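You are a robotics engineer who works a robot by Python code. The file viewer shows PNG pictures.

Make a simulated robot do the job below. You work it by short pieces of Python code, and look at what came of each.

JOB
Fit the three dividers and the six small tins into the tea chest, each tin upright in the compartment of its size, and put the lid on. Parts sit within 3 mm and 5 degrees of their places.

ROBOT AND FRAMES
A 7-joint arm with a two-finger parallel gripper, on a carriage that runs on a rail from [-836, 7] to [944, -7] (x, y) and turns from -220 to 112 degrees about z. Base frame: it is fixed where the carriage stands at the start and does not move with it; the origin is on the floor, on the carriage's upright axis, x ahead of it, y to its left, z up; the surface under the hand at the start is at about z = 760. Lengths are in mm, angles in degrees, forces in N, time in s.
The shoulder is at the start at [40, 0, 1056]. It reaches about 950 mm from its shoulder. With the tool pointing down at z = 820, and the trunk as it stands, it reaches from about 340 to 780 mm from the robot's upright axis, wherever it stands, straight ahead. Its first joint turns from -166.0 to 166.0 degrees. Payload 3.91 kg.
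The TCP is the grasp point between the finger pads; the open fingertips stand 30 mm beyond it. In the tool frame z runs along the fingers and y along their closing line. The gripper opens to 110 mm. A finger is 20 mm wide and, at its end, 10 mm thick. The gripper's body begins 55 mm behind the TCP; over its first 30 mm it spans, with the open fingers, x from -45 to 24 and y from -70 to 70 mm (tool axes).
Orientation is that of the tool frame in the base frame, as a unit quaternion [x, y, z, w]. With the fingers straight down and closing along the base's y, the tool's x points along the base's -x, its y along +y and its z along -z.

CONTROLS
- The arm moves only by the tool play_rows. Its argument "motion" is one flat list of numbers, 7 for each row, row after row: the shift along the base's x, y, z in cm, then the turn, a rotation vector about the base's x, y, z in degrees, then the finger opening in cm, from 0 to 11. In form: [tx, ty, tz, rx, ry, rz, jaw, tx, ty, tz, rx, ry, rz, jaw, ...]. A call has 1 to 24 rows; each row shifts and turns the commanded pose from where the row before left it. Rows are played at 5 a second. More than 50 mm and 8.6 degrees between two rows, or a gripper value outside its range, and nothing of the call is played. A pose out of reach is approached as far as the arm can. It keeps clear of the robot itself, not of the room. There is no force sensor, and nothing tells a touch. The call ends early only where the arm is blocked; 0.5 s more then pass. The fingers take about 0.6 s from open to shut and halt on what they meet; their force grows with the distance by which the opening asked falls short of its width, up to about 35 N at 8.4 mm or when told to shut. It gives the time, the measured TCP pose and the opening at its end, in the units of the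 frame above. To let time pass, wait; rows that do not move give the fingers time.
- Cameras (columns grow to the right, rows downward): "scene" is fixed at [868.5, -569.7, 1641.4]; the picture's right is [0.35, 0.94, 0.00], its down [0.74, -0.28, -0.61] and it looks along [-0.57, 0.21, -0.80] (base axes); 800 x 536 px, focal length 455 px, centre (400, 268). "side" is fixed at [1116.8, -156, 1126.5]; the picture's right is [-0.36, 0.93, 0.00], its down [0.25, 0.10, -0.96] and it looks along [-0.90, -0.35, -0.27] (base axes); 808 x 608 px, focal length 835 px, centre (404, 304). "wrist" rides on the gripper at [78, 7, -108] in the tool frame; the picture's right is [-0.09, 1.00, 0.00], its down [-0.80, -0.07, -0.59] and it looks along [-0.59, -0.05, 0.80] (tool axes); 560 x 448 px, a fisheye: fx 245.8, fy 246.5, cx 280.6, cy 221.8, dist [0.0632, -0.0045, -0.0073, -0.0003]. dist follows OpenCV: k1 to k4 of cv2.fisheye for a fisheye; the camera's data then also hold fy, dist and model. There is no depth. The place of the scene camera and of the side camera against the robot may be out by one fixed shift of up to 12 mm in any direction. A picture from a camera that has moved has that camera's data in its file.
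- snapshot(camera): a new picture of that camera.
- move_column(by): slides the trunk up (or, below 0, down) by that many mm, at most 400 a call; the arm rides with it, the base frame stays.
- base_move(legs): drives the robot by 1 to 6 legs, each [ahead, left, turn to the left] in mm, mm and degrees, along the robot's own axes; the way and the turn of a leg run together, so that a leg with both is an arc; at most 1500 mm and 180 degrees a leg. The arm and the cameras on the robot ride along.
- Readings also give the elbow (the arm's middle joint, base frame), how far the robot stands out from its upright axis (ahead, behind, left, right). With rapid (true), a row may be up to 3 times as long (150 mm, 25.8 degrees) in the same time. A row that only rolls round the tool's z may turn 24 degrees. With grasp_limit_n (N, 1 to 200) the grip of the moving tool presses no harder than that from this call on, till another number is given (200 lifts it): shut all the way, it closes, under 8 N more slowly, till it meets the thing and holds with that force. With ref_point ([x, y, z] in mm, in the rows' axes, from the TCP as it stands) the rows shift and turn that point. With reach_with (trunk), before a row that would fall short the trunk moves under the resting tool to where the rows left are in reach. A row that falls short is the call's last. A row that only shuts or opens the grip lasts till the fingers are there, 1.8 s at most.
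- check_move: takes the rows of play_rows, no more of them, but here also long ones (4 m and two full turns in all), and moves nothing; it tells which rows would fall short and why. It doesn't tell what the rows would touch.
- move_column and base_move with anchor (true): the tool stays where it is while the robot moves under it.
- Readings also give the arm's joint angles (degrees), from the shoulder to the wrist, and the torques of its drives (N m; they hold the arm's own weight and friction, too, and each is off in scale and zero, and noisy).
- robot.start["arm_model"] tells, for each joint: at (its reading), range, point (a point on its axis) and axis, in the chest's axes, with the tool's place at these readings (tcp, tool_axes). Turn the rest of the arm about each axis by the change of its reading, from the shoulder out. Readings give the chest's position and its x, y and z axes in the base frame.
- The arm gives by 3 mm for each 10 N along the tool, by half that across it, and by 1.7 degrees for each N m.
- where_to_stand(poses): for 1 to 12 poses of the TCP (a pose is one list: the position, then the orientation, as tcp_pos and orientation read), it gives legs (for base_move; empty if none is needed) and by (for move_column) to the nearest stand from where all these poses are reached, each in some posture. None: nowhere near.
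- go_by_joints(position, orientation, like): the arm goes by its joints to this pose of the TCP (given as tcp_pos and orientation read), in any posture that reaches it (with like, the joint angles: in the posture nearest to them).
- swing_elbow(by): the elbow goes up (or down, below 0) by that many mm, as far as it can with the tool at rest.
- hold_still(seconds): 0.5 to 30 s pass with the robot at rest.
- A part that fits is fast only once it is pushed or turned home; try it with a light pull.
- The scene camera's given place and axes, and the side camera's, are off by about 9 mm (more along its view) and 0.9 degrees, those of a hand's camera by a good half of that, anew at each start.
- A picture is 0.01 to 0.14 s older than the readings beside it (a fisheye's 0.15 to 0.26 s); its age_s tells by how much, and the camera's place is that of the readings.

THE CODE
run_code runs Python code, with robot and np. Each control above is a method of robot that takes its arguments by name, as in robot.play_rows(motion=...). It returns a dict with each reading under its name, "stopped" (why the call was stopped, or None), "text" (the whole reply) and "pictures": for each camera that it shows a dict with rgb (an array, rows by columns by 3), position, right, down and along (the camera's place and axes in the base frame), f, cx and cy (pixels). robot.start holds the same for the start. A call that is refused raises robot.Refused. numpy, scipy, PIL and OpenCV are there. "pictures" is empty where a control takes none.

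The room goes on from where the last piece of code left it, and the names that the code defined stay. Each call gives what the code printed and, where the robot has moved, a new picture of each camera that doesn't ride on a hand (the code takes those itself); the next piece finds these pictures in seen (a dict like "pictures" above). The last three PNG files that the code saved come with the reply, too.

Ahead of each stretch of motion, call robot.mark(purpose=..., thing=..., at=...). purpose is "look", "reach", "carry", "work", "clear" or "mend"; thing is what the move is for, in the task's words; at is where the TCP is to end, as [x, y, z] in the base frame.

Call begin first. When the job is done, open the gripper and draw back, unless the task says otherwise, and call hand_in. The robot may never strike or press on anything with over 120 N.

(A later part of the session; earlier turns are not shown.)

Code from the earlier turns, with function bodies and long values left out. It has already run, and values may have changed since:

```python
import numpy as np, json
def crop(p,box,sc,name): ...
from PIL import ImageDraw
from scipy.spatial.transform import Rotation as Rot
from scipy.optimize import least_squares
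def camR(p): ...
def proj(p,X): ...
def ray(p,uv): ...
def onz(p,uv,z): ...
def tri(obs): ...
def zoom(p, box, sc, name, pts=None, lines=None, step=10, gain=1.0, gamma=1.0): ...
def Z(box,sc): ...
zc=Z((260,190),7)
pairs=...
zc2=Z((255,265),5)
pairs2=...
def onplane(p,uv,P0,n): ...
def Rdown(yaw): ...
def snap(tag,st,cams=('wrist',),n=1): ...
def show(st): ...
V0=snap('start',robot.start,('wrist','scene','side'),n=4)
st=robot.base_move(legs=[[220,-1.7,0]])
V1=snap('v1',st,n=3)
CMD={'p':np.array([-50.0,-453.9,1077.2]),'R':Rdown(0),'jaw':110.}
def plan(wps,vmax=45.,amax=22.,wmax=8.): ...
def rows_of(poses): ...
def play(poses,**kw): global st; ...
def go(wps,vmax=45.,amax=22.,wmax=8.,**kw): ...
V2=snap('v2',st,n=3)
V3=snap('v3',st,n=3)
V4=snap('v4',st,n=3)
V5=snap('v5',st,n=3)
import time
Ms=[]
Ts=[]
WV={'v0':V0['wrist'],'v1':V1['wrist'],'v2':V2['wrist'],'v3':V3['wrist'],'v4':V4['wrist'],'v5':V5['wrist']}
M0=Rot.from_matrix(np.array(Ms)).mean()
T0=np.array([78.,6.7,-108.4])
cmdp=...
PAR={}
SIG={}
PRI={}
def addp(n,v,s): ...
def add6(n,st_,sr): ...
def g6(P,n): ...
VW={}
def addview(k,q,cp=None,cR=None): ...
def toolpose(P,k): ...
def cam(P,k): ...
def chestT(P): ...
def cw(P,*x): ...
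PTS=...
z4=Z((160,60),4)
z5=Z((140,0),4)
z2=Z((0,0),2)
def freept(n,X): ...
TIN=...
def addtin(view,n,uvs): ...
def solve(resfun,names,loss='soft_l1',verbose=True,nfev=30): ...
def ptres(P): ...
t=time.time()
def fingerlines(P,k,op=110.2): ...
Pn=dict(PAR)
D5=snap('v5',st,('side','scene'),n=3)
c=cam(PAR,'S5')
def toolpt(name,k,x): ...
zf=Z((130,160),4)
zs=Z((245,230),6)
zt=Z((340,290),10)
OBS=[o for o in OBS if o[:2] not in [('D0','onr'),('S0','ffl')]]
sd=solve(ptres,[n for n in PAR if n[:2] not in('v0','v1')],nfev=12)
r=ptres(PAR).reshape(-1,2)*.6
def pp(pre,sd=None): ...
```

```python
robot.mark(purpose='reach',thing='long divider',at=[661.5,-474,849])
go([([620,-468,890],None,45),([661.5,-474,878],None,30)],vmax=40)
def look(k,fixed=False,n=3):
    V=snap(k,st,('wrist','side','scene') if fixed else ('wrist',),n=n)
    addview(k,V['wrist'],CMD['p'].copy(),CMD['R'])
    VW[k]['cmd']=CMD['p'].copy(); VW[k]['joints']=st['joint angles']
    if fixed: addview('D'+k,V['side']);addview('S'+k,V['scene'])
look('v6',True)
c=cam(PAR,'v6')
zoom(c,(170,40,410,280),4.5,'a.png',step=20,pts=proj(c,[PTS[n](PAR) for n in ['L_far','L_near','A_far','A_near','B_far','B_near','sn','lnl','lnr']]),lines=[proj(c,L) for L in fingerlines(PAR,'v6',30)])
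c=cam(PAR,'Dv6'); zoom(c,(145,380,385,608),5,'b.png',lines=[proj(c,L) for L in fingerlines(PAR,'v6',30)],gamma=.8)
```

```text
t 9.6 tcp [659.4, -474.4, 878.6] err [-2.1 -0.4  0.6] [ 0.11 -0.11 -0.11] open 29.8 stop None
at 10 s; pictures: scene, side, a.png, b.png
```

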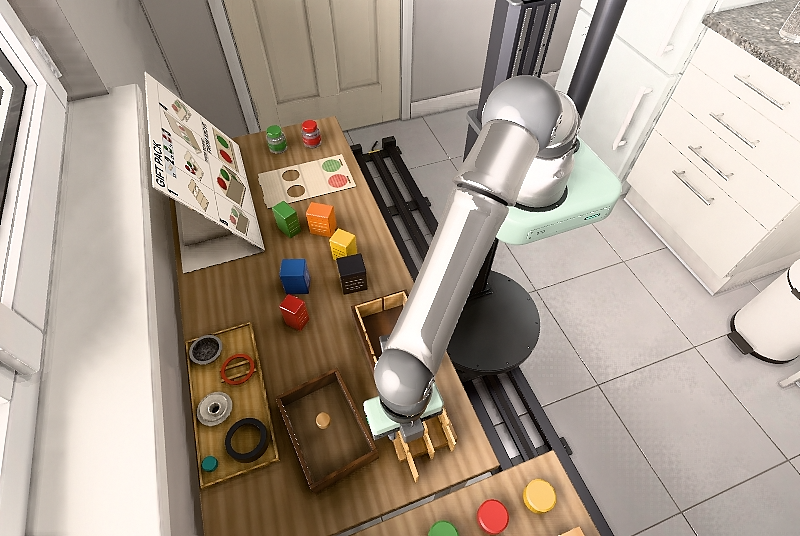

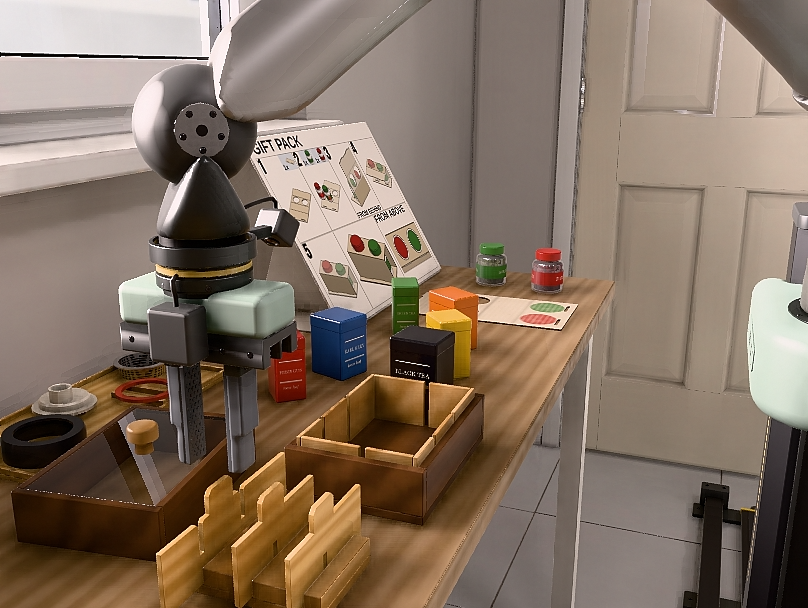

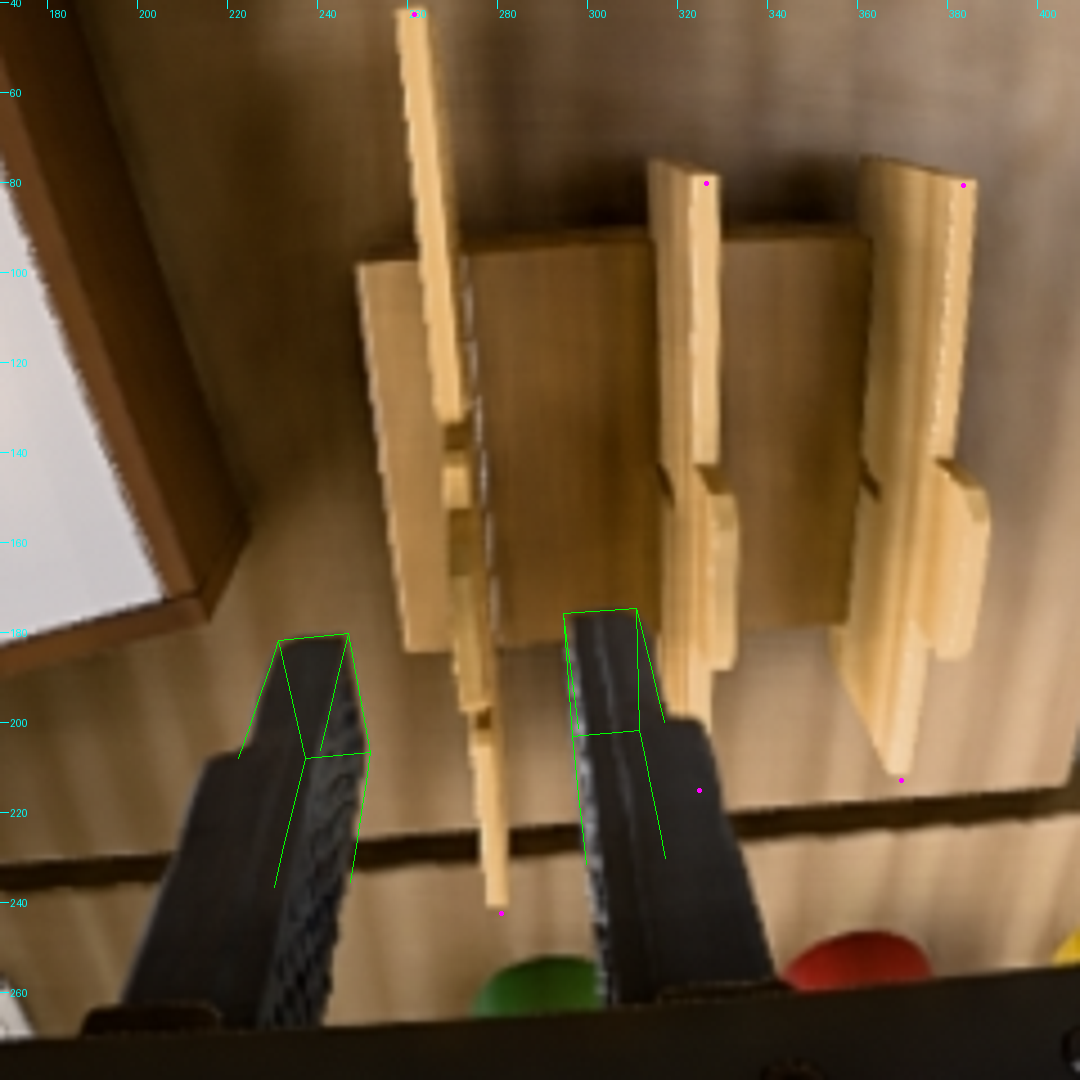

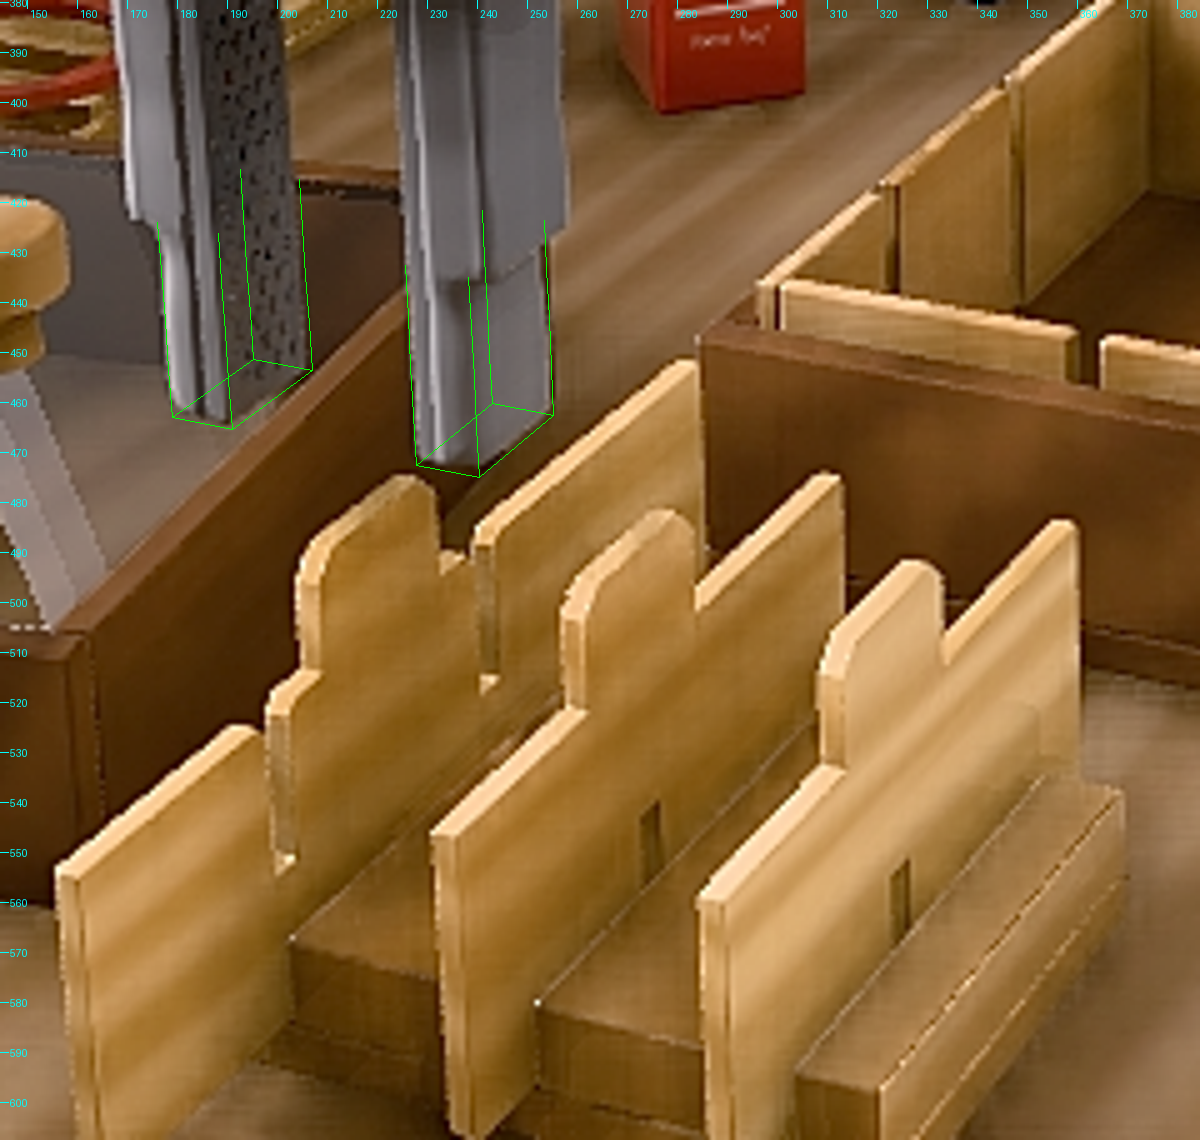

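```python
from scipy.ndimage import map_coordinates, gaussian_filter
def B(x0,x1,y0,y1,z0,z1): return (np.array([min(x0,x1),min(y0,y1),min(z0,z1)],float),np.array([max(x0,x1),max(y0,y1),max(z0,z1)],float))
def bedges(b,top=True,vert=True,bot=False):
    (x0,y0,z0),(x1,y1,z1)=b;E=[];C=[(x0,y0),(x1,y0),(x1,y1),(x0,y1)]
    for i in range(4):
        a,c=C[i],C[(i+1)%4]
        if top:E.append([(*a,z1),(*c,z1)])
        if bot:E.append([(*a,z0),(*c,z0)])
        if vert:E.append([(*a,z0),(*a,z1)])
    return E
def sh_chest(P):
    a,b,t,zt,zf,s1,s2,sv,w,A,Bb,zw,z0=[P[k] for k in['c_a','c_b','c_t','c_zt','c_zf','c_s1','c_s2','c_sv','c_w','c_A','c_B','c_zw','z0']]
    bx=[];E=[]
    for s in(-1,1):
        yi,yo=s*(b-t),s*b
        for x0,x1,e0,e1 in[(-a,s1-w/2,0,1),(s1+w/2,s2-w/2,1,1),(s2+w/2,a,1,0)]:
            bx.append(B(x0,x1,yi,yo,zf,zt)); xa,xb=(x0 if e0 else x0+t),(x1 if e1 else x1-t)
            E+=[[(x0,yo,zt),(x1,yo,zt)],[(xa,yi,zt),(xb,yi,zt)],[(xa,yi,zf),(xb,yi,zf)]]
            for x,e in((x0,e0),(x1,e1)):
                if e: E+=[[(x,yi,zt),(x,yo,zt)],[(x,yi,zf),(x,yi,zt)],[(x,yo,zw),(x,yo,zt)]]
        xi,xo=s*(a-t),s*a
        for y0,y1,ys in[(-b+t,sv-w/2,sv-w/2),(sv+w/2,b-t,sv+w/2)]:
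            bx.append(B(xi,xo,y0,y1,zf,zt))
            E+=[[(xo,y0,zt),(xo,y1,zt)],[(xi,y0,zt),(xi,y1,zt)],[(xi,y0,zf),(xi,y1,zf)],[(xi,ys,zt),(xo,ys,zt)],[(xi,ys,zf),(xi,ys,zt)],[(xo,ys,zw),(xo,ys,zt)]]
        bx+=[B(-A,A,s*b,s*Bb,z0,zw),B(s*a,s*A,-Bb,Bb,z0,zw)]
    bx.append(B(-A,A,-Bb,Bb,z0,zf))
    E+=bedges(B(-A,A,-Bb,Bb,z0,zw),bot=True)
    return bx,E
def sh_div(P,kind):
    l,tc=P[kind+'_l'],P[kind+'_tc'];h,t,tw,th,nw=P['d_h'],P['d_t']/2,P['d_tw'],P['d_th'],P['d_nw']/2
    bx=[B(tc-tw,tc+tw,-t,t,0,th-4),B(tc-tw+4,tc+tw-4,-t,t,0,th)];E=[]
    if kind=='dl':
        n1,n2=P['dl_n1'],P['dl_n2']
        bx+=[B(-l,n1-nw,-t,t,-h,0),B(n1+nw,n2-nw,-t,t,-h,0),B(n2+nw,l,-t,t,-h,0),B(-l,l,-t,t,-h,-h/2)]
        tops=[(-l,n1-nw),(n1+nw,tc-tw),(tc+tw,n2-nw),(n2+nw,l)]; vs=[(x,-h/2,0) for x in(n1-nw,n1+nw,n2-nw,n2+nw)]; bots=[(-l,l)]
        ends=[-l,l,n1-nw,n1+nw,n2-nw,n2+nw]
    else:
        n=P['ds_n']
        bx+=[B(-l,n-nw,-t,t,-h,0),B(n+nw,l,-t,t,-h,0),B(-l,l,-t,t,-h/2,0)]
        tops=[(-l,tc-tw),(tc+tw,l)]; vs=[(x,-h,-h/2) for x in(n-nw,n+nw)]; bots=[(-l,n-nw),(n+nw,l)]; ends=[-l,l]
    vs+=[(-l,-h+3,0),(l,-h+3,0),(tc-tw,0,th-5),(tc+tw,0,th-5)]
    for y in(-t,t):
        E+=[[(a,y,0),(b,y,0)] for a,b in tops]+[[(x,y,a),(x,y,b)] for x,a,b in vs]+[[(a+3,y,-h),(b-3,y,-h)] for a,b in bots]+[[(tc-tw+5,y,th),(tc+tw-5,y,th)]]
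    E+=[[(x,-t,0),(x,t,0)] for x in ends]
    return bx,E
def sh_tin(P,n):
    l,w,h=P[n+'_l']/2,P[n+'_w']/2,P['t_h']; b=B(-l,l,-w,w,-h,0); e=P['t_e']; b2=B(-l+e,l-e,-w+e,w-e,-h,-10)
    return [B(-l,l,-w,w,-10,0),b2],bedges(b,vert=False)+bedges(b2,top=False,bot=True)
def sh_fing(P,op):
    bx=[];E=[];w=P['f_w'];zt=P['f_z']
    for s in(-1,1):
        y0=s*(op/2+P['f_o']);y1=y0+s*P['f_t']
        bx+=[B(-w,w,y0,y1,-40,zt),B(-w-1,w+1,y0+s*2,y0+s*15.5,-55,6)]
        E+=[[(x,y0,-20),(x,y0,zt-2)] for x in(-w,w)]+[[(x,y0,zt),(x,y0+s*8,zt)] for x in(-w,w)]+[[(-w+2,y0,zt),(w-2,y0,zt)]]
    bx+=[B(-24,24,-62,62,-110,-54),B(-45,-24,-16,16,-100,-54),B(-45,45,-45,45,-330,-125)]
    return bx,E
def sh_rack(P): return [B(-41,41,-57,57,763,783)],[]
def pose6(P,n): return np.array([P[n+'_x'],P[n+'_y'],P[n+'_z']]),Rot.from_euler('xyz',[P[n+'_roll'],P[n+'_pitch'],P[n+'_yaw']],degrees=True)
def addpose(n,x,y,z,yaw,roll=0,pitch=0,s=(5,5,5,3,1,.5)):
    for k,v,g in zip(['x','y','z','yaw','roll','pitch'],[x,y,z,yaw,roll,pitch],s): addp(n+'_'+k,v,g)
FLIP=Rot.from_quat([0,1,0,0])
def inst(P,name,view):
    """name: tuple(kind, pose-name[, 'held'])"""
    kind=name[0]
    if kind=='chest':
        n=name[1]; return sh_chest(P),(np.array([P[n+'_x'],P[n+'_y'],0]),Rot.from_euler('z',P[n+'_yaw'],degrees=True))
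    if kind=='fing':
        k=name[1]; return sh_fing(P,VW[k]['open']),toolpose(P,k)
    if kind=='rack': return sh_rack(P),(np.array([651.,-434,0]),Rot.from_euler('z',-1,degrees=True))
    if kind=='tin0':
        n=name[1]; return sh_tin(P,n),(np.array([P[n+'_x'],P[n+'_y'],P['t_z']]),Rot.from_euler('z',P[n+'_yaw'],degrees=True))
    sh=sh_div(P,kind) if kind in('dl','ds') else (sh_lid(P) if kind=='lid' else sh_tin(P,kind))
    o,R=pose6(P,name[1])
    if len(name)>2:
        tp,tR=toolpose(P,name[2]); H=tR*FLIP; o,R=tp+H.apply(o),H*R   # held: pose in the hand's upright frame
    return sh,(o,R)
def edges_w(P,name,view):
    (bx,E),(o,R)=inst(P,name,view)
    E=np.array(E,float).reshape(-1,2,3); return E@R.as_matrix().T+o
def occluded(P,view,C,X):
    occ=np.zeros(len(X),bool)
    for name in VW[view]['objs']:
        (bx,E),(o,R)=inst(P,name,view); M=R.as_matrix(); c=(C-o)@M; d=(X-o)@M-c; d[np.abs(d)<1e-9]=1e-9
        for lo,hi in bx:
            t0=(lo+.12-c)/d;t1=(hi-.12-c)/d; tn=np.minimum(t0,t1).max(1);tf=np.maximum(t0,t1).min(1)
            occ|=(tn<tf)&(tn<1)&(tn>0)
    return occ
def samples(P,view,names=None,step=3.):
    c=cam(P,view);out=[]
    for name in VW[view]['objs']:
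        E=edges_w(P,name,view)
        if not len(E): continue
        a,b=proj(c,E[:,0]),proj(c,E[:,1]);idx=[];ts=[]
        for i,L in enumerate(np.linalg.norm(a-b,axis=1)):
            if L<3 or L>900: continue
            n=max(1,int((L-4)/step)); idx+=[i]*n; ts+=list((2+(L-4)*(np.arange(n)+.5)/n)/L)
        if not idx: continue
        idx=np.array(idx);ts=np.array(ts)[:,None]; X=E[idx,0]*(1-ts)+E[idx,1]*ts; D=E[idx,1]-E[idx,0];D/=np.linalg.norm(D,axis=1)[:,None]
        uv=proj(c,X);T=proj(c,X+.1*D)-uv;T/=np.linalg.norm(T,axis=1)[:,None];N=np.c_[-T[:,1],T[:,0]]
        H,W=c['rgb'].shape[:2]
        ok=(uv[:,0]>4)&(uv[:,0]<W-5)&(uv[:,1]>4)&(uv[:,1]<H-5)&((X-c['position'])@c['along']>10)
        if 'dist' in c: ok&=(uv[:,1]<270-(uv[:,0]-170)*.068-4)&(np.hypot(uv[:,0]-280,uv[:,1]-222)<270)
        for s in(-1.5,0,1.5): ok&=~occluded(P,view,c['position'],X+s*D)
        out.append(dict(name=name,idx=idx[ok],ts=ts[ok],uv=uv[ok],N=N[ok],T=T[ok]))
    alluv=np.concatenate([o['uv'] for o in out]);allN=np.concatenate([o['N'] for o in out])
    for o in out:
        d=alluv[None]-o['uv'][:,None]; dn=np.abs((d*o['N'][:,None]).sum(2));dt=np.abs((d*o['T'][:,None]).sum(2))
        o['clean']=~((dn>.25)&(dn<2.6)&(dt<2)).any(1)
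    return [o for o in out if names is None or o['name'] in names]
def measure(P,view,names=None,rng=1.6,thr=7):
    q=VW[view]; im=q['f32']; out=[]; s=np.arange(-rng-.75,rng+.76,.125)
    for o in samples(P,view,names):
        if not len(o['uv']): continue
        pts=o['uv'][:,None,None]+s[None,:,None,None]*o['N'][:,None,None]+np.array([-1,0,1.])[None,None,:,None]*o['T'][:,None,None]
        if 'spl' not in q:
            from scipy.ndimage import spline_filter
            q['spl']=[spline_filter(im[...,ch].astype(float)) for ch in range(3)]
        pr=np.stack([map_coordinates(q['spl'][ch],[pts[...,1],pts[...,0]],order=3,prefilter=False).mean(2) for ch in range(3)],-1)
        g=np.linalg.norm(pr[:,12:]-pr[:,:-12],axis=2)/1.5; ss=s[6:-6]; j=g.argmax(1); i=np.arange(len(j))
        ok=(j>0)&(j<len(ss)-1)&(g[i,j]>thr)&o['clean']; j=np.clip(j,1,len(ss)-2)
        a,b,c_=g[i,j-1],g[i,j],g[i,j+1]; off=ss[j]+.125*.5*(a-c_)/np.minimum(a-2*b+c_,-1e-6)
        if ok.any(): out.append(dict(view=view,name=o['name'],idx=o['idx'][ok],ts=o['ts'][ok],N=o['N'][ok],uv=(o['uv']+off[:,None]*o['N'])[ok],w=np.minimum(1,b[ok]/25)))
    return out
def edgeres(P,M,sig=.45):
    cs={};Es={};r=[]
    for m in M:
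        v=m['view']
        if v not in cs: cs[v]=cam(P,v)
        if m['name'] not in Es: Es[m['name']]=edges_w(P,m['name'],v)
        E=Es[m['name']]; X=E[m['idx'],0]*(1-m['ts'])+E[m['idx'],1]*m['ts']
        r.append(((proj(cs[v],X)-m['uv'])*m['N']).sum(1)*m['w']/sig)
    return np.concatenate(r)
def overlay(view,box,sc,fn,M=None,**kw):
    c=cam(PAR,view);Ls=[]
    for o in samples(PAR,view):
        Ls+=[[u-1.2*t,u+1.2*t] for u,t in zip(o['uv'],o['T'])]
    im=zoom(c,box,sc,fn,lines=Ls,step=20,**kw)
    if M:
        d=ImageDraw.Draw(im)
        for m in M:
            if m['view']==view:
                for u,v in m['uv']:
                    x,y=(u-box[0]+.5)*sc,(v-box[1]+.5)*sc; d.ellipse([x-1,y-1,x+1,y+1],fill=(255,0,255))
        im.save(fn)
for n,v,s in[('dl_l',80.3,2),('dl_tc',11.4,2),('dl_n1',-14.9,2),('dl_n2',37.7,2),('ds_l',53.9,2),('ds_tc',5.8,2),('ds_n',5.8,2),('d_h',47,3),('d_t',4,1),('d_tw',15,2),('d_th',16,2),('d_nw',5.2,1),('t_h',70,3),('t_e',.4,.5),('f_w',10,.3),('f_z',30,.3),('f_o',0,.7),('f_t',10,.01)]: addp(n,v,s)
addpose('L0',650.3,-474,816.8,-1.1);addpose('A0',650.7,-434,816.6,-1.1);addpose('B0',651.4,-394.3,816.6,-1.1)
STATIC=[('chest','c'),('dl','L0'),('ds','A0'),('ds','B0'),('rack',)]+[('tin0',n) for n in TIN]
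for k in['v1','v2','v3','v4','v5','v6']: VW[k]['objs']=STATIC+[('fing',k)]
VW['D0']['objs']=STATIC; VW['D5']['objs']=STATIC+[('fing','v5')];VW['Dv6']['objs']=STATIC+[('fing','v6')];VW['S0']['objs']=STATIC
overlay('v6',(200,20,410,270),4.5,'a.png');overlay('D0',(145,360,495,608),3.5,'b.png');overlay('v5',(190,0,410,270),4,'c.png')
```

```text
at 10 s; pictures: a.png, b.png, c.png
```

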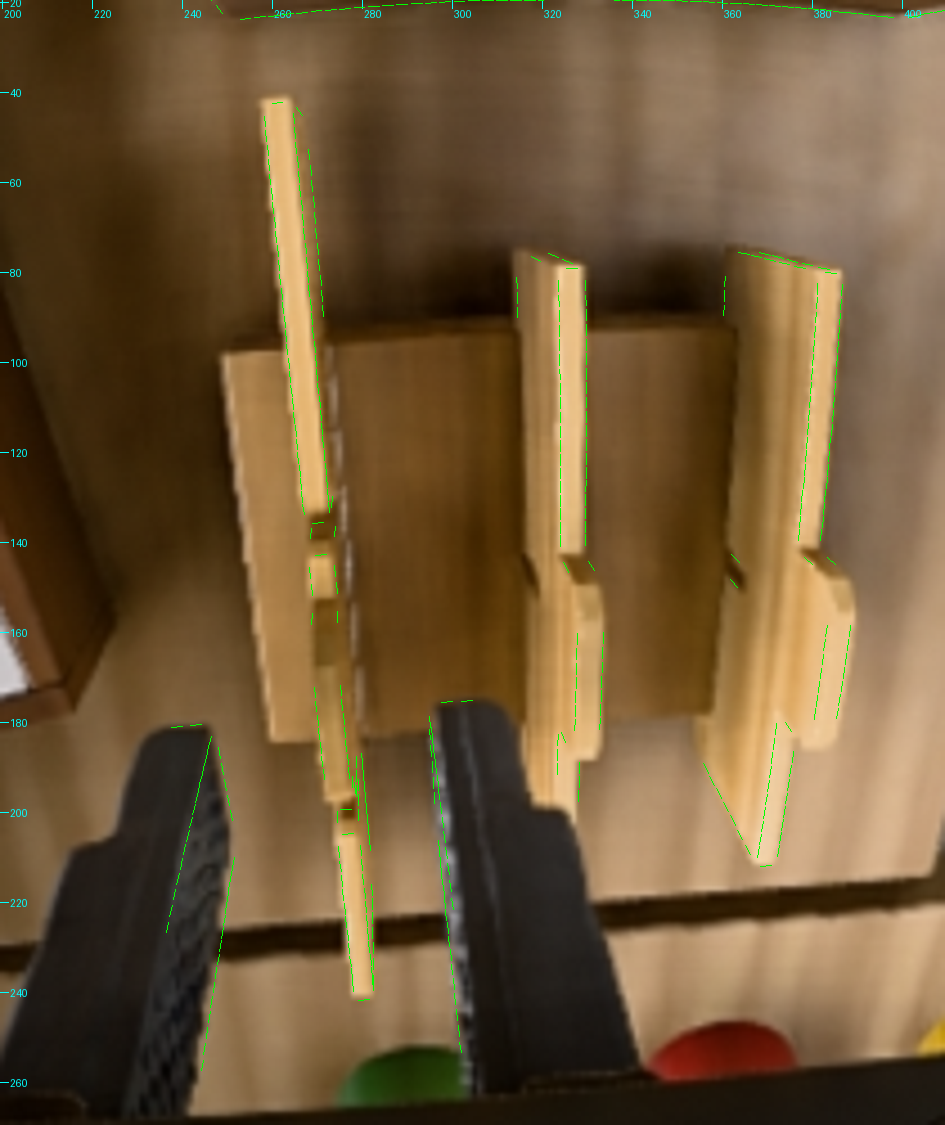

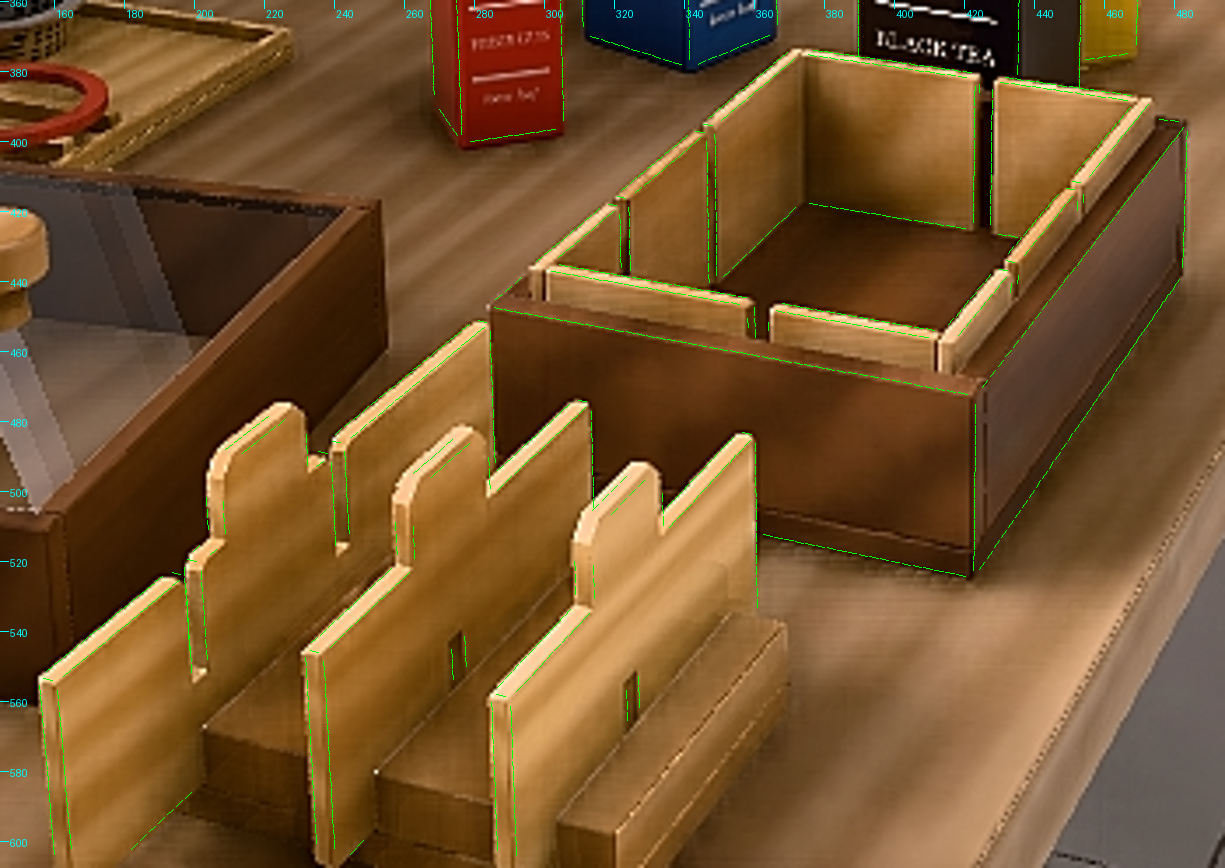

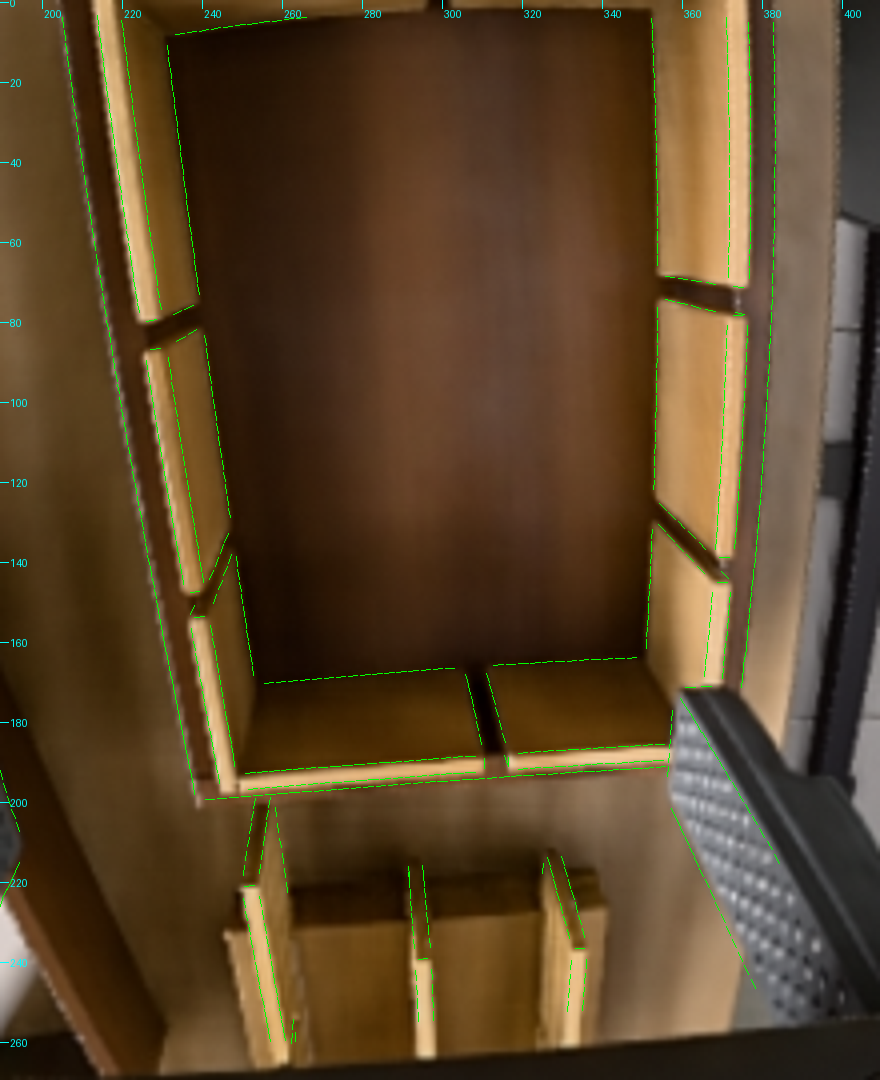

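```python
OBS=[o for o in OBS if o[0] in('S0','S5') and o[1][:2] not in('L_','A_','B_')]
def allnames(excl=()): return [n for n in PAR if not n.startswith(('v0','L_','A_','B_')+tuple(excl))]
EV=['v1','v2','v3','v4','v5','v6','D0','D5','Dv6']
def meas_all(rng):
    M=[]
    for v in EV:
        nm=[o for o in VW[v]['objs'] if o[0]=='fing'] if v in('D5','Dv6') else None
        M+=measure(PAR,v,nm,rng=rng)
    return M
for rng in(2.2,1.5,1.1):
    t=time.time();M=meas_all(rng)
    sd=solve(lambda P:np.r_[edgeres(P,M),ptres(P)],allnames(),nfev=5)
    r=edgeres(PAR,M)*.45;print(len(r),'rms',r.std(),'mad',np.median(np.abs(r)),time.time()-t)
for k in ['mount','scene','side','v','c_','z0','L0','A0','B0','d','t_','f_',*TIN]: pp(k,sd)
overlay('v6',(200,20,410,270),4.5,'a.png',M);overlay('D0',(145,260,495,608),3.2,'b.png',M);overlay('v4',(190,70,410,270),5,'c.png',M)
```

```text
3758 rms 0.4950620566490937 mad 0.20159142734005658 17.408734798431396
3768 rms 0.3991844531323046 mad 0.19486231615831118 16.45534062385559
3650 rms 0.32092960622453465 mad 0.1806689402077662 16.305005073547363
mount_tx=0.43±0.12, mount_rx=-0.15±0.04, mount_ty=5.33±0.13, mount_ry=-0.65±0.05, mount_tz=1.04±0.34, mount_rz=0.22±0.04
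scene_tx=11.39±2.46, scene_rx=-0.50±0.28, scene_ty=10.51±4.41, scene_ry=-0.74±0.22, scene_tz=-13.58±3.68, scene_rz=0.03±0.10
side_tx=-1.57±0.83, side_rx=-0.06±0.04, side_ty=-6.22±0.82, side_ry=0.04±0.03, side_tz=-9.99±0.68, side_rz=-0.72±0.05
v0_tx=0.00, v0_rx=0.00, v0_ty=0.00, v0_ry=0.00, v0_tz=0.00, v0_rz=0.00, v1_tx=0.56±0.47, v1_rx=0.00±0.07, v1_ty=0.19±0.45, v1_ry=-0.07±0.06, v1_tz=-0.33±0.49, v1_rz=-0.03±0.06, v2_tx=-0.26±0.36, v2_rx=-0.19±0.06, v2_ty=0.20±0.34, v2_ry=-0.20±0.06, v2_tz=0.83±0.34, v2_rz=-0.16±0.05, v3_tx=0.51±0.31, v3_rx=-0.06±0.06, v3_ty=0.10±0.29, v3_ry=-0.01±0.07, v3_tz=-0.06±0.31, v3_rz=0.29±0.05, v4_tx=0.52±0.30, v4_rx=-0.05±0.06, v4_ty=-0.93±0.28, v4_ry=-0.23±0.06, v4_tz=0.29±0.29, v4_rz=0.03±0.04, v5_tx=-1.47±0.32, v5_rx=0.08±0.05, v5_ty=0.12±0.29, v5_ry=0.32±0.06, v5_tz=0.15±0.29, v5_rz=-0.02±0.04, v6_tx=-0.07±0.39, v6_rx=-0.11±0.06, v6_ty=0.32±0.36, v6_ry=0.06±0.06, v6_tz=-1.02±0.33, v6_rz=-0.09±0.05
c_x=462.78±0.31, c_y=-419.73±0.28, c_yaw=-0.42±0.05, c_a=80.74±0.11, c_b=54.45±0.07, c_t=3.71±0.03, c_zt=819.41±0.43, c_zf=772.63±0.45, c_s1=-15.23±0.11, c_s2=37.08±0.14, c_sv=5.79±0.08, c_w=5.20±0.10, c_A=87.92±0.12, c_B=61.77±0.08, c_zw=810.57±0.43
z0=763.98±0.45
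L0_x=649.53±0.41, L0_y=-474.19±0.35, L0_z=817.62±0.44, L0_yaw=-1.17±0.07, L0_roll=-0.31±0.13, L0_pitch=0.11±0.08
A0_x=650.04±0.42, A0_y=-434.89±0.35, A0_z=817.18±0.45, A0_yaw=-1.22±0.10, A0_roll=-0.34±0.16, A0_pitch=0.26±0.13
B0_x=650.28±0.43, B0_y=-395.41±0.36, B0_z=816.87±0.45, B0_yaw=-1.17±0.08, B0_roll=-0.34±0.18, B0_pitch=0.20±0.11
dl_l=79.59±0.15, dl_tc=10.99±0.21, dl_n1=-15.40±0.18, dl_n2=37.39±0.22, ds_l=53.66±0.13, ds_tc=5.86±0.18, ds_n=5.95±0.20, d_h=47.16±0.26, d_t=4.07±0.03, d_tw=14.79±0.12, d_th=17.76±0.10, d_nw=5.86±0.20
t_z=835.05±0.43, t_h=72.31±0.15, t_e=0.34±0.05
f_w=9.87±0.03, f_z=29.98±0.29, f_o=0.70±0.05, f_t=10.00±0.01
green_x=71.14±0.37, green_y=-553.52±0.37, green_yaw=24.12±0.26, green_l=51.60±0.24, green_w=33.55±0.15
orange_x=102.29±0.35, orange_y=-474.27±0.34, orange_yaw=-34.46±0.23, orange_l=38.85±0.14, orange_w=55.87±0.24
yellow_x=204.31±0.32, yellow_y=-448.82±0.30, yellow_yaw=42.17±0.20, yellow_l=45.78±0.17, yellow_w=39.55±0.12
black_x=284.85±0.31, black_y=-452.62±0.29, black_yaw=-5.32±0.17, black_l=49.08±0.15, black_w=56.51±0.17
blue_x=247.74±0.31, blue_y=-572.30±0.31, blue_yaw=-18.67±0.19, blue_l=45.87±0.15, blue_w=49.32±0.15
red_x=339.49±0.32, red_y=-594.47±0.32, red_yaw=42.39±0.27, red_l=36.16±0.21, red_w=34.94±0.18
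at 10 s; pictures: a.png, b.png, c.png
```

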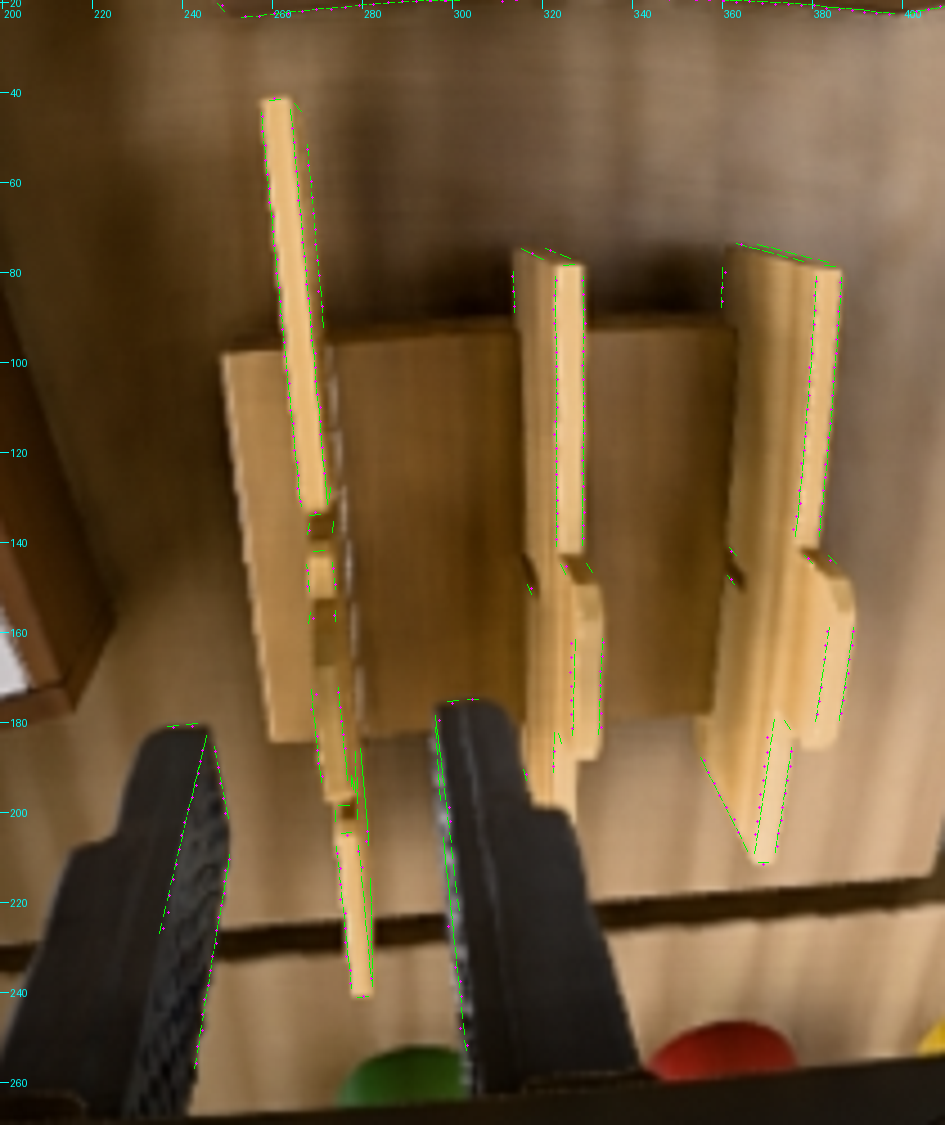

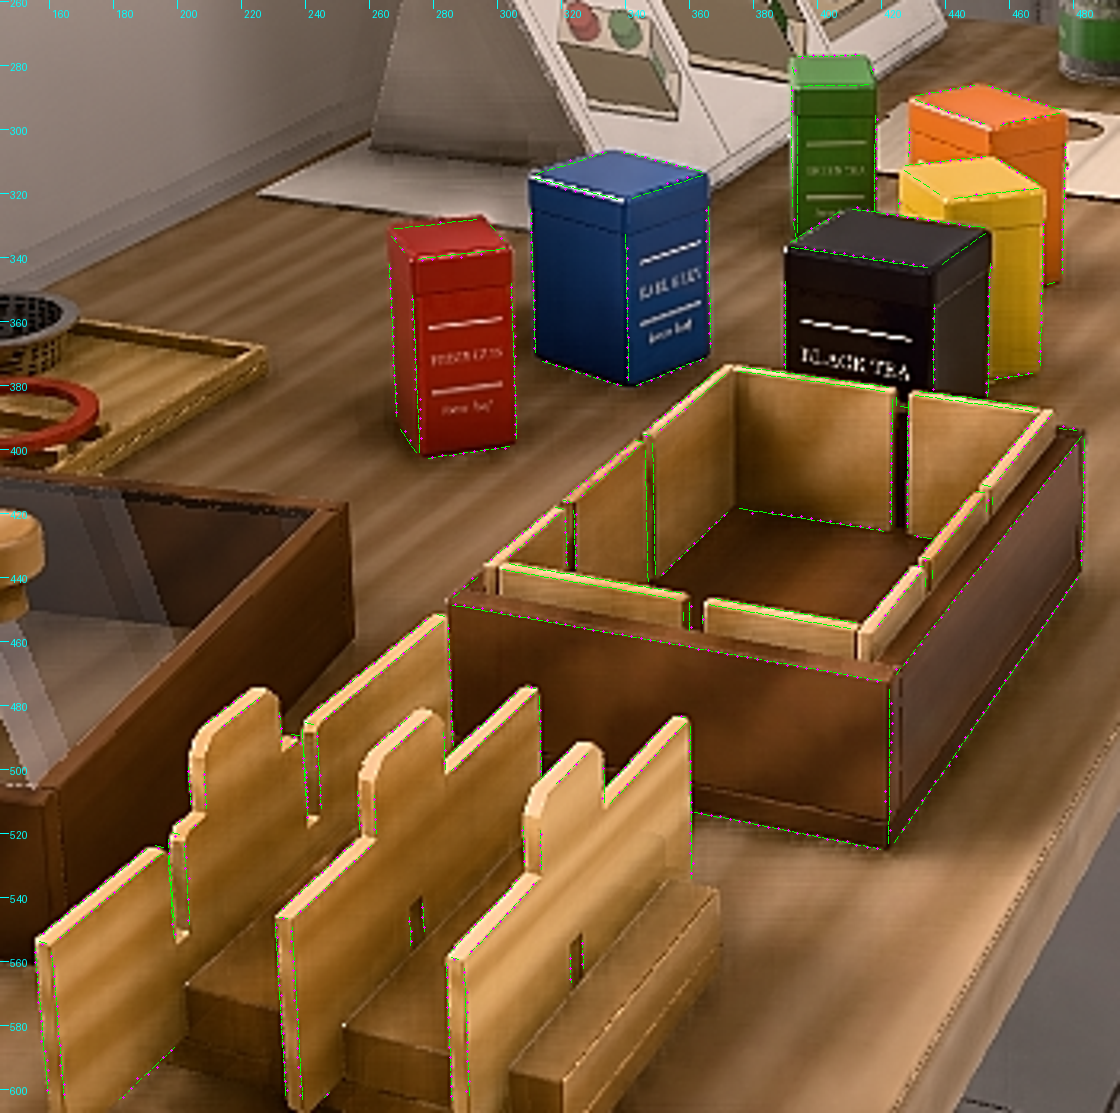

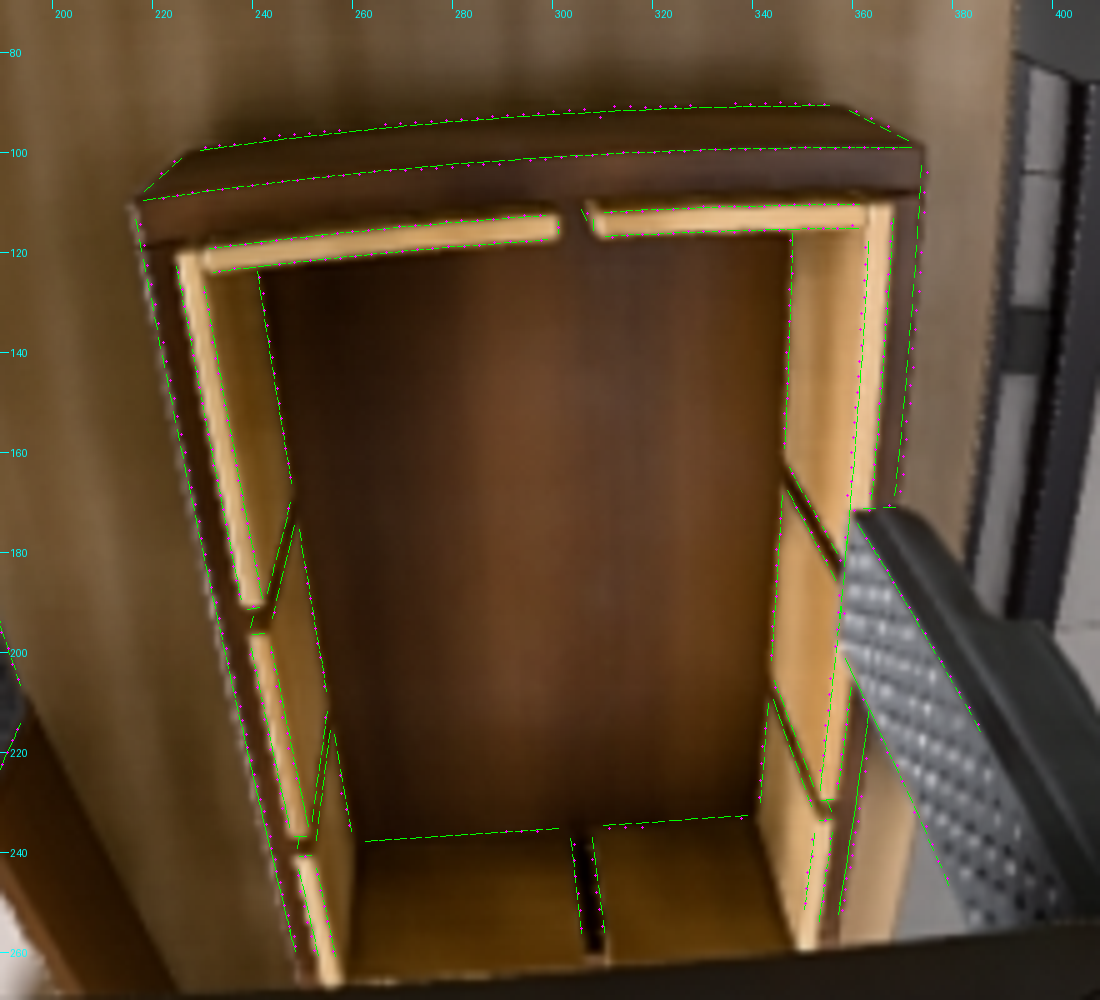

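```python
for n,s in[('wi_f',1.5),('wi_a',.5),('wi_cx',1.5),('wi_cy',1.5),('wi_k',.004),('si_f',4.)]: addp(n,0,s)
_cam0=cam
def cam(P,k):
    c=_cam0(P,k)
    if 'dist' in c:
        c['f']=c['f']+P['wi_f'];c['fy']=c['fy']+P['wi_f']+P['wi_a'];c['cx']=c['cx']+P['wi_cx'];c['cy']=c['cy']+P['wi_cy'];c['dist']=c['dist']+np.array([P['wi_k'],0,0,0])
    elif VW[k]['cam']=='side': c['f']=c['f']+P['si_f']
    return c
PAR_noint=dict(PAR)
for n in TIN:
    SIG[n+'_l']=SIG[n+'_w']=3
for rng in(1.5,1.1):
    M=meas_all(rng)
    sd=solve(lambda P:np.r_[edgeres(P,M,.7),ptres(P)],allnames(),nfev=5)
    r=edgeres(PAR,M)*.45;print(len(r),'rms',r.std(),'mad',np.median(np.abs(r)))
for k in ['wi','si','mount','scene','side','v','c_','z0','L0','A0','B0','d','t_','f_',*TIN]: pp(k,sd)
print(PAR['wi_k'])
for k in EV[:6]: print(k,toolpose(PAR,k)[0]-np.array(cmdp.get(k,CMD['p'])),VW[k]['tcp']-np.array(cmdp.get(k,CMD['p'])),VW[k]['position']-Rdown(0).apply(T0)-np.array(cmdp.get(k,CMD['p'])),np.degrees((Rot.from_matrix(camR(VW[k]).T)*(Rdown(0)*M0).inv()).as_rotvec()),np.degrees(g6(PAR,k)[1].as_rotvec()))
```

```text
3708 rms 0.36030369083733754 mad 0.19354263623515983
3655 rms 0.30661157820770174 mad 0.17988318539812975
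wi_f=-0.87±0.58, wi_a=0.17±0.34, wi_cx=-0.67±0.75, wi_cy=-1.52±0.96, wi_k=0.00±0.00
side_tx=-0.74±2.25, side_rx=-0.05±0.06, side_ty=-5.29±1.38, side_ry=0.03±0.05, side_tz=-9.30±1.14, side_rz=-0.69±0.06, si_f=-0.25±2.62
mount_tx=0.42±0.24, mount_rx=-0.07±0.15, mount_ty=5.29±0.16, mount_ry=-0.33±0.19, mount_tz=1.27±0.54, mount_rz=0.31±0.10
scene_tx=11.86±2.56, scene_rx=-0.47±0.29, scene_ty=10.17±4.46, scene_ry=-0.73±0.23, scene_tz=-13.16±3.85, scene_rz=0.03±0.10
side_tx=-0.74±2.25, side_rx=-0.05±0.06, side_ty=-5.29±1.38, side_ry=0.03±0.05, side_tz=-9.30±1.14, side_rz=-0.69±0.06
v0_tx=0.00, v0_rx=0.00, v0_ty=0.00, v0_ry=0.00, v0_tz=0.00, v0_rz=0.00, v1_tx=0.44±0.50, v1_rx=0.01±0.07, v1_ty=0.16±0.47, v1_ry=-0.03±0.07, v1_tz=-0.20±0.53, v1_rz=-0.01±0.07, v2_tx=-0.13±0.40, v2_rx=-0.11±0.07, v2_ty=0.00±0.36, v2_ry=-0.13±0.07, v2_tz=0.80±0.39, v2_rz=-0.13±0.06, v3_tx=0.47±0.34, v3_rx=-0.04±0.07, v3_ty=0.12±0.31, v3_ry=-0.02±0.07, v3_tz=0.07±0.36, v3_rz=0.24±0.06, v4_tx=0.68±0.33, v4_rx=-0.04±0.07, v4_ty=-0.78±0.30, v4_ry=-0.14±0.07, v4_tz=0.09±0.31, v4_rz=-0.02±0.05, v5_tx=-1.58±0.34, v5_rx=0.07±0.06, v5_ty=0.24±0.31, v5_ry=0.25±0.07, v5_tz=0.10±0.32, v5_rz=-0.04±0.05, v6_tx=-0.12±0.43, v6_rx=-0.06±0.07, v6_ty=0.26±0.39, v6_ry=0.01±0.07, v6_tz=-1.00±0.39, v6_rz=-0.04±0.06
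c_x=462.73±0.34, c_y=-419.54±0.30, c_yaw=-0.46±0.06, c_a=80.76±0.14, c_b=54.55±0.11, c_t=3.71±0.05, c_zt=819.42±0.48, c_zf=772.65±0.53, c_s1=-15.25±0.17, c_s2=37.06±0.21, c_sv=5.82±0.11, c_w=5.20±0.15, c_A=87.93±0.17, c_B=61.77±0.12, c_zw=810.46±0.48
z0=763.81±0.51
L0_x=649.65±0.46, L0_y=-474.19±0.38, L0_z=817.50±0.50, L0_yaw=-1.13±0.10, L0_roll=-0.19±0.19, L0_pitch=0.10±0.12
A0_x=650.13±0.49, A0_y=-434.77±0.38, A0_z=817.09±0.50, A0_yaw=-1.17±0.14, A0_roll=-0.26±0.23, A0_pitch=0.22±0.20
B0_x=650.40±0.51, B0_y=-395.16±0.40, B0_z=816.82±0.51, B0_yaw=-1.12±0.11, B0_roll=-0.27±0.27, B0_pitch=0.17±0.16
dl_l=79.76±0.23, dl_tc=10.94±0.32, dl_n1=-15.35±0.26, dl_n2=37.47±0.31, ds_l=53.82±0.21, ds_tc=5.83±0.28, ds_n=5.98±0.30, d_h=47.18±0.39, d_t=4.08±0.05, d_tw=14.84±0.18, d_th=17.76±0.15, d_nw=5.96±0.28
t_z=835.24±0.49, t_h=72.53±0.22, t_e=0.32±0.07
f_w=9.90±0.05, f_z=29.98±0.29, f_o=0.78±0.07, f_t=10.00±0.01
green_x=70.99±0.46, green_y=-553.62±0.44, green_yaw=24.22±0.38, green_l=51.57±0.34, green_w=33.61±0.23
orange_x=102.11±0.43, orange_y=-474.18±0.39, orange_yaw=-34.42±0.34, orange_l=38.92±0.20, orange_w=55.92±0.36
yellow_x=204.27±0.39, yellow_y=-448.55±0.33, yellow_yaw=42.07±0.30, yellow_l=45.75±0.27, yellow_w=39.58±0.17
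black_x=284.81±0.37, black_y=-452.42±0.31, black_yaw=-5.39±0.24, black_l=49.03±0.21, black_w=56.57±0.27
blue_x=247.59±0.38, blue_y=-572.35±0.37, blue_yaw=-18.76±0.27, blue_l=45.86±0.22, blue_w=49.37±0.22
red_x=339.79±0.39, red_y=-594.55±0.40, red_yaw=42.85±0.39, red_l=35.91±0.32, red_w=34.48±0.24
0.0027923912695829592
v1 [ 0.24  0.06 -0.07] [-0.5  0.1  0.3] [-0.1 -0.4  0.1] [ 0.05 -0.1   0.01] [ 0.01 -0.03 -0.01]
v2 [0.04 0.64 0.57] [-0.4  1.6  0.1] [ 0.9  0.3 -0.8] [ 0.03 -0.04 -0.07] [-0.11 -0.13 -0.13]
v3 [-0.36 -0.84  0.34] [-1.3 -1.8  0.1] [-1.2 -1.1  0.7] [-0.02 -0.02 -0.  ] [-0.04 -0.02  0.24]
v4 [ 0.15  0.29 -0.11] [-1.1  1.5 -1.5] [-0.5  1.7  0.9] [-0.03  0.04  0.02] [-0.04 -0.14 -0.02]
v5 [-1.98 -0.63  0.73] [-0.4 -1.1  0.6] [-0.8 -1.5  1.3] [0.1  0.14 0.03] [ 0.07  0.25 -0.04]
v6 [-1.32 -0.08 -0.54] [-2.1 -0.4  0.6] [-1.5 -0.6  0.8] [ 0.18 -0.12 -0.  ] [-0.06  0.01 -0.04]
at 10 s; pictures: none, as the robot has not moved
```

```python
def addview(k,q,cp=None,cR=None):
    q=dict(q); VW[k]=q
    if q['cam']=='wrist':
        R=Rot.from_matrix(camR(q).T)*M0.inv()
        q['tp']=.5*(q['tcp']+q['position']-R.apply(T0)); q['tR']=R; q['pose']=k; add6(k,.45,.08)
        if cp is not None: q['tp']=.85*q['tp']+.15*np.array(cp,float); q['cmd']=np.array(cp,float)
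# use the read orientations as priors for the old views too
for k in EV[:6]:
    tp,tR=toolpose(PAR,k); ob=VW[k]['objs']; addview(k,VW[k],cmdp.get(k,CMD['p'].copy()))
    for a,t,r in zip('xyz',tp-VW[k]['tp'],np.degrees((tR*VW[k]['tR'].inv()).as_rotvec())): PAR[k+'_t'+a]=t;PAR[k+'_r'+a]=r
sd=solve(lambda P:np.r_[edgeres(P,M,.7),ptres(P)],allnames(),nfev=4)
for k in ['mount','v','c_','L0']: pp(k)
o,R=pose6(PAR,'L0'); g=o+R.apply([PAR['dl_tc'],0,0]); print(g)
tgt=[g[0]+.5,g[1],837]
robot.mark(purpose='reach',thing='long divider',at=[float(x) for x in tgt])
go([(tgt,Rdown(PAR['L0_yaw']),24)],vmax=20,amax=12)
look('v7',True)
VW['v7']['objs']=STATIC+[('fing','v7')];VW['Dv7']['objs']=STATIC+[('fing','v7')]
for rng in (2.5,1.5,1.1):
    M7=measure(PAR,'v7',rng=rng)+measure(PAR,'Dv7',[('fing','v7')],rng=rng)
    solve(lambda P:edgeres(P,M7,.7),[n for n in PAR if n.startswith('v7_')],nfev=5)
tp,tR=toolpose(PAR,'v7');print(tp,(tR*FLIP).as_euler('xyz',degrees=True),'rel',R.inv().apply(tp-o))
overlay('v7',(180,0,420,270),4,'a.png',M7)
```

```text
mount_tx=0.29, mount_rx=-0.06, mount_ty=5.35, mount_ry=-0.43, mount_tz=1.23, mount_rz=0.28
v0_tx=0.00, v0_rx=0.00, v0_ty=0.00, v0_ry=0.00, v0_tz=0.00, v0_rz=0.00, v1_tx=0.15, v1_rx=0.02, v1_ty=0.10, v1_ry=0.00, v1_tz=-0.27, v1_rz=-0.02, v2_tx=-0.22, v2_rx=-0.12, v2_ty=-0.11, v2_ry=-0.11, v2_tz=0.62, v2_rz=-0.10, v3_tx=0.47, v3_rx=-0.02, v3_ty=0.42, v3_ry=-0.03, v3_tz=0.04, v3_rz=0.26, v4_tx=0.71, v4_rx=-0.04, v4_ty=-0.90, v4_ry=-0.17, v4_tz=0.32, v4_rz=-0.03, v5_tx=-1.22, v5_rx=0.03, v5_ty=0.40, v5_ry=0.21, v5_tz=0.10, v5_rz=-0.06, v6_tx=-0.03, v6_rx=-0.07, v6_ty=0.09, v6_ry=0.03, v6_tz=-0.89, v6_rz=-0.04
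c_x=462.63, c_y=-419.47, c_yaw=-0.44, c_a=80.82, c_b=54.59, c_t=3.71, c_zt=819.41, c_zf=772.55, c_s1=-15.21, c_s2=37.10, c_sv=5.82, c_w=5.20, c_A=88.03, c_B=61.82, c_zw=810.46
L0_x=649.72, L0_y=-474.17, L0_z=817.46, L0_yaw=-1.13, L0_roll=-0.07, L0_pitch=0.09
[ 660.6  -474.38  817.45]
t 10.9 tcp [660.5, -474.8, 836.2] err [-0.6  -0.42 -0.8 ] [ 0.11 -0.12  0.1 ] open 23.6 stop None
[ 659.93 -474.9   837.01] [ 0.27  0.05 -1.01] rel [10.19 -0.55 19.56]
at 11 s; pictures: scene, side, a.png
```

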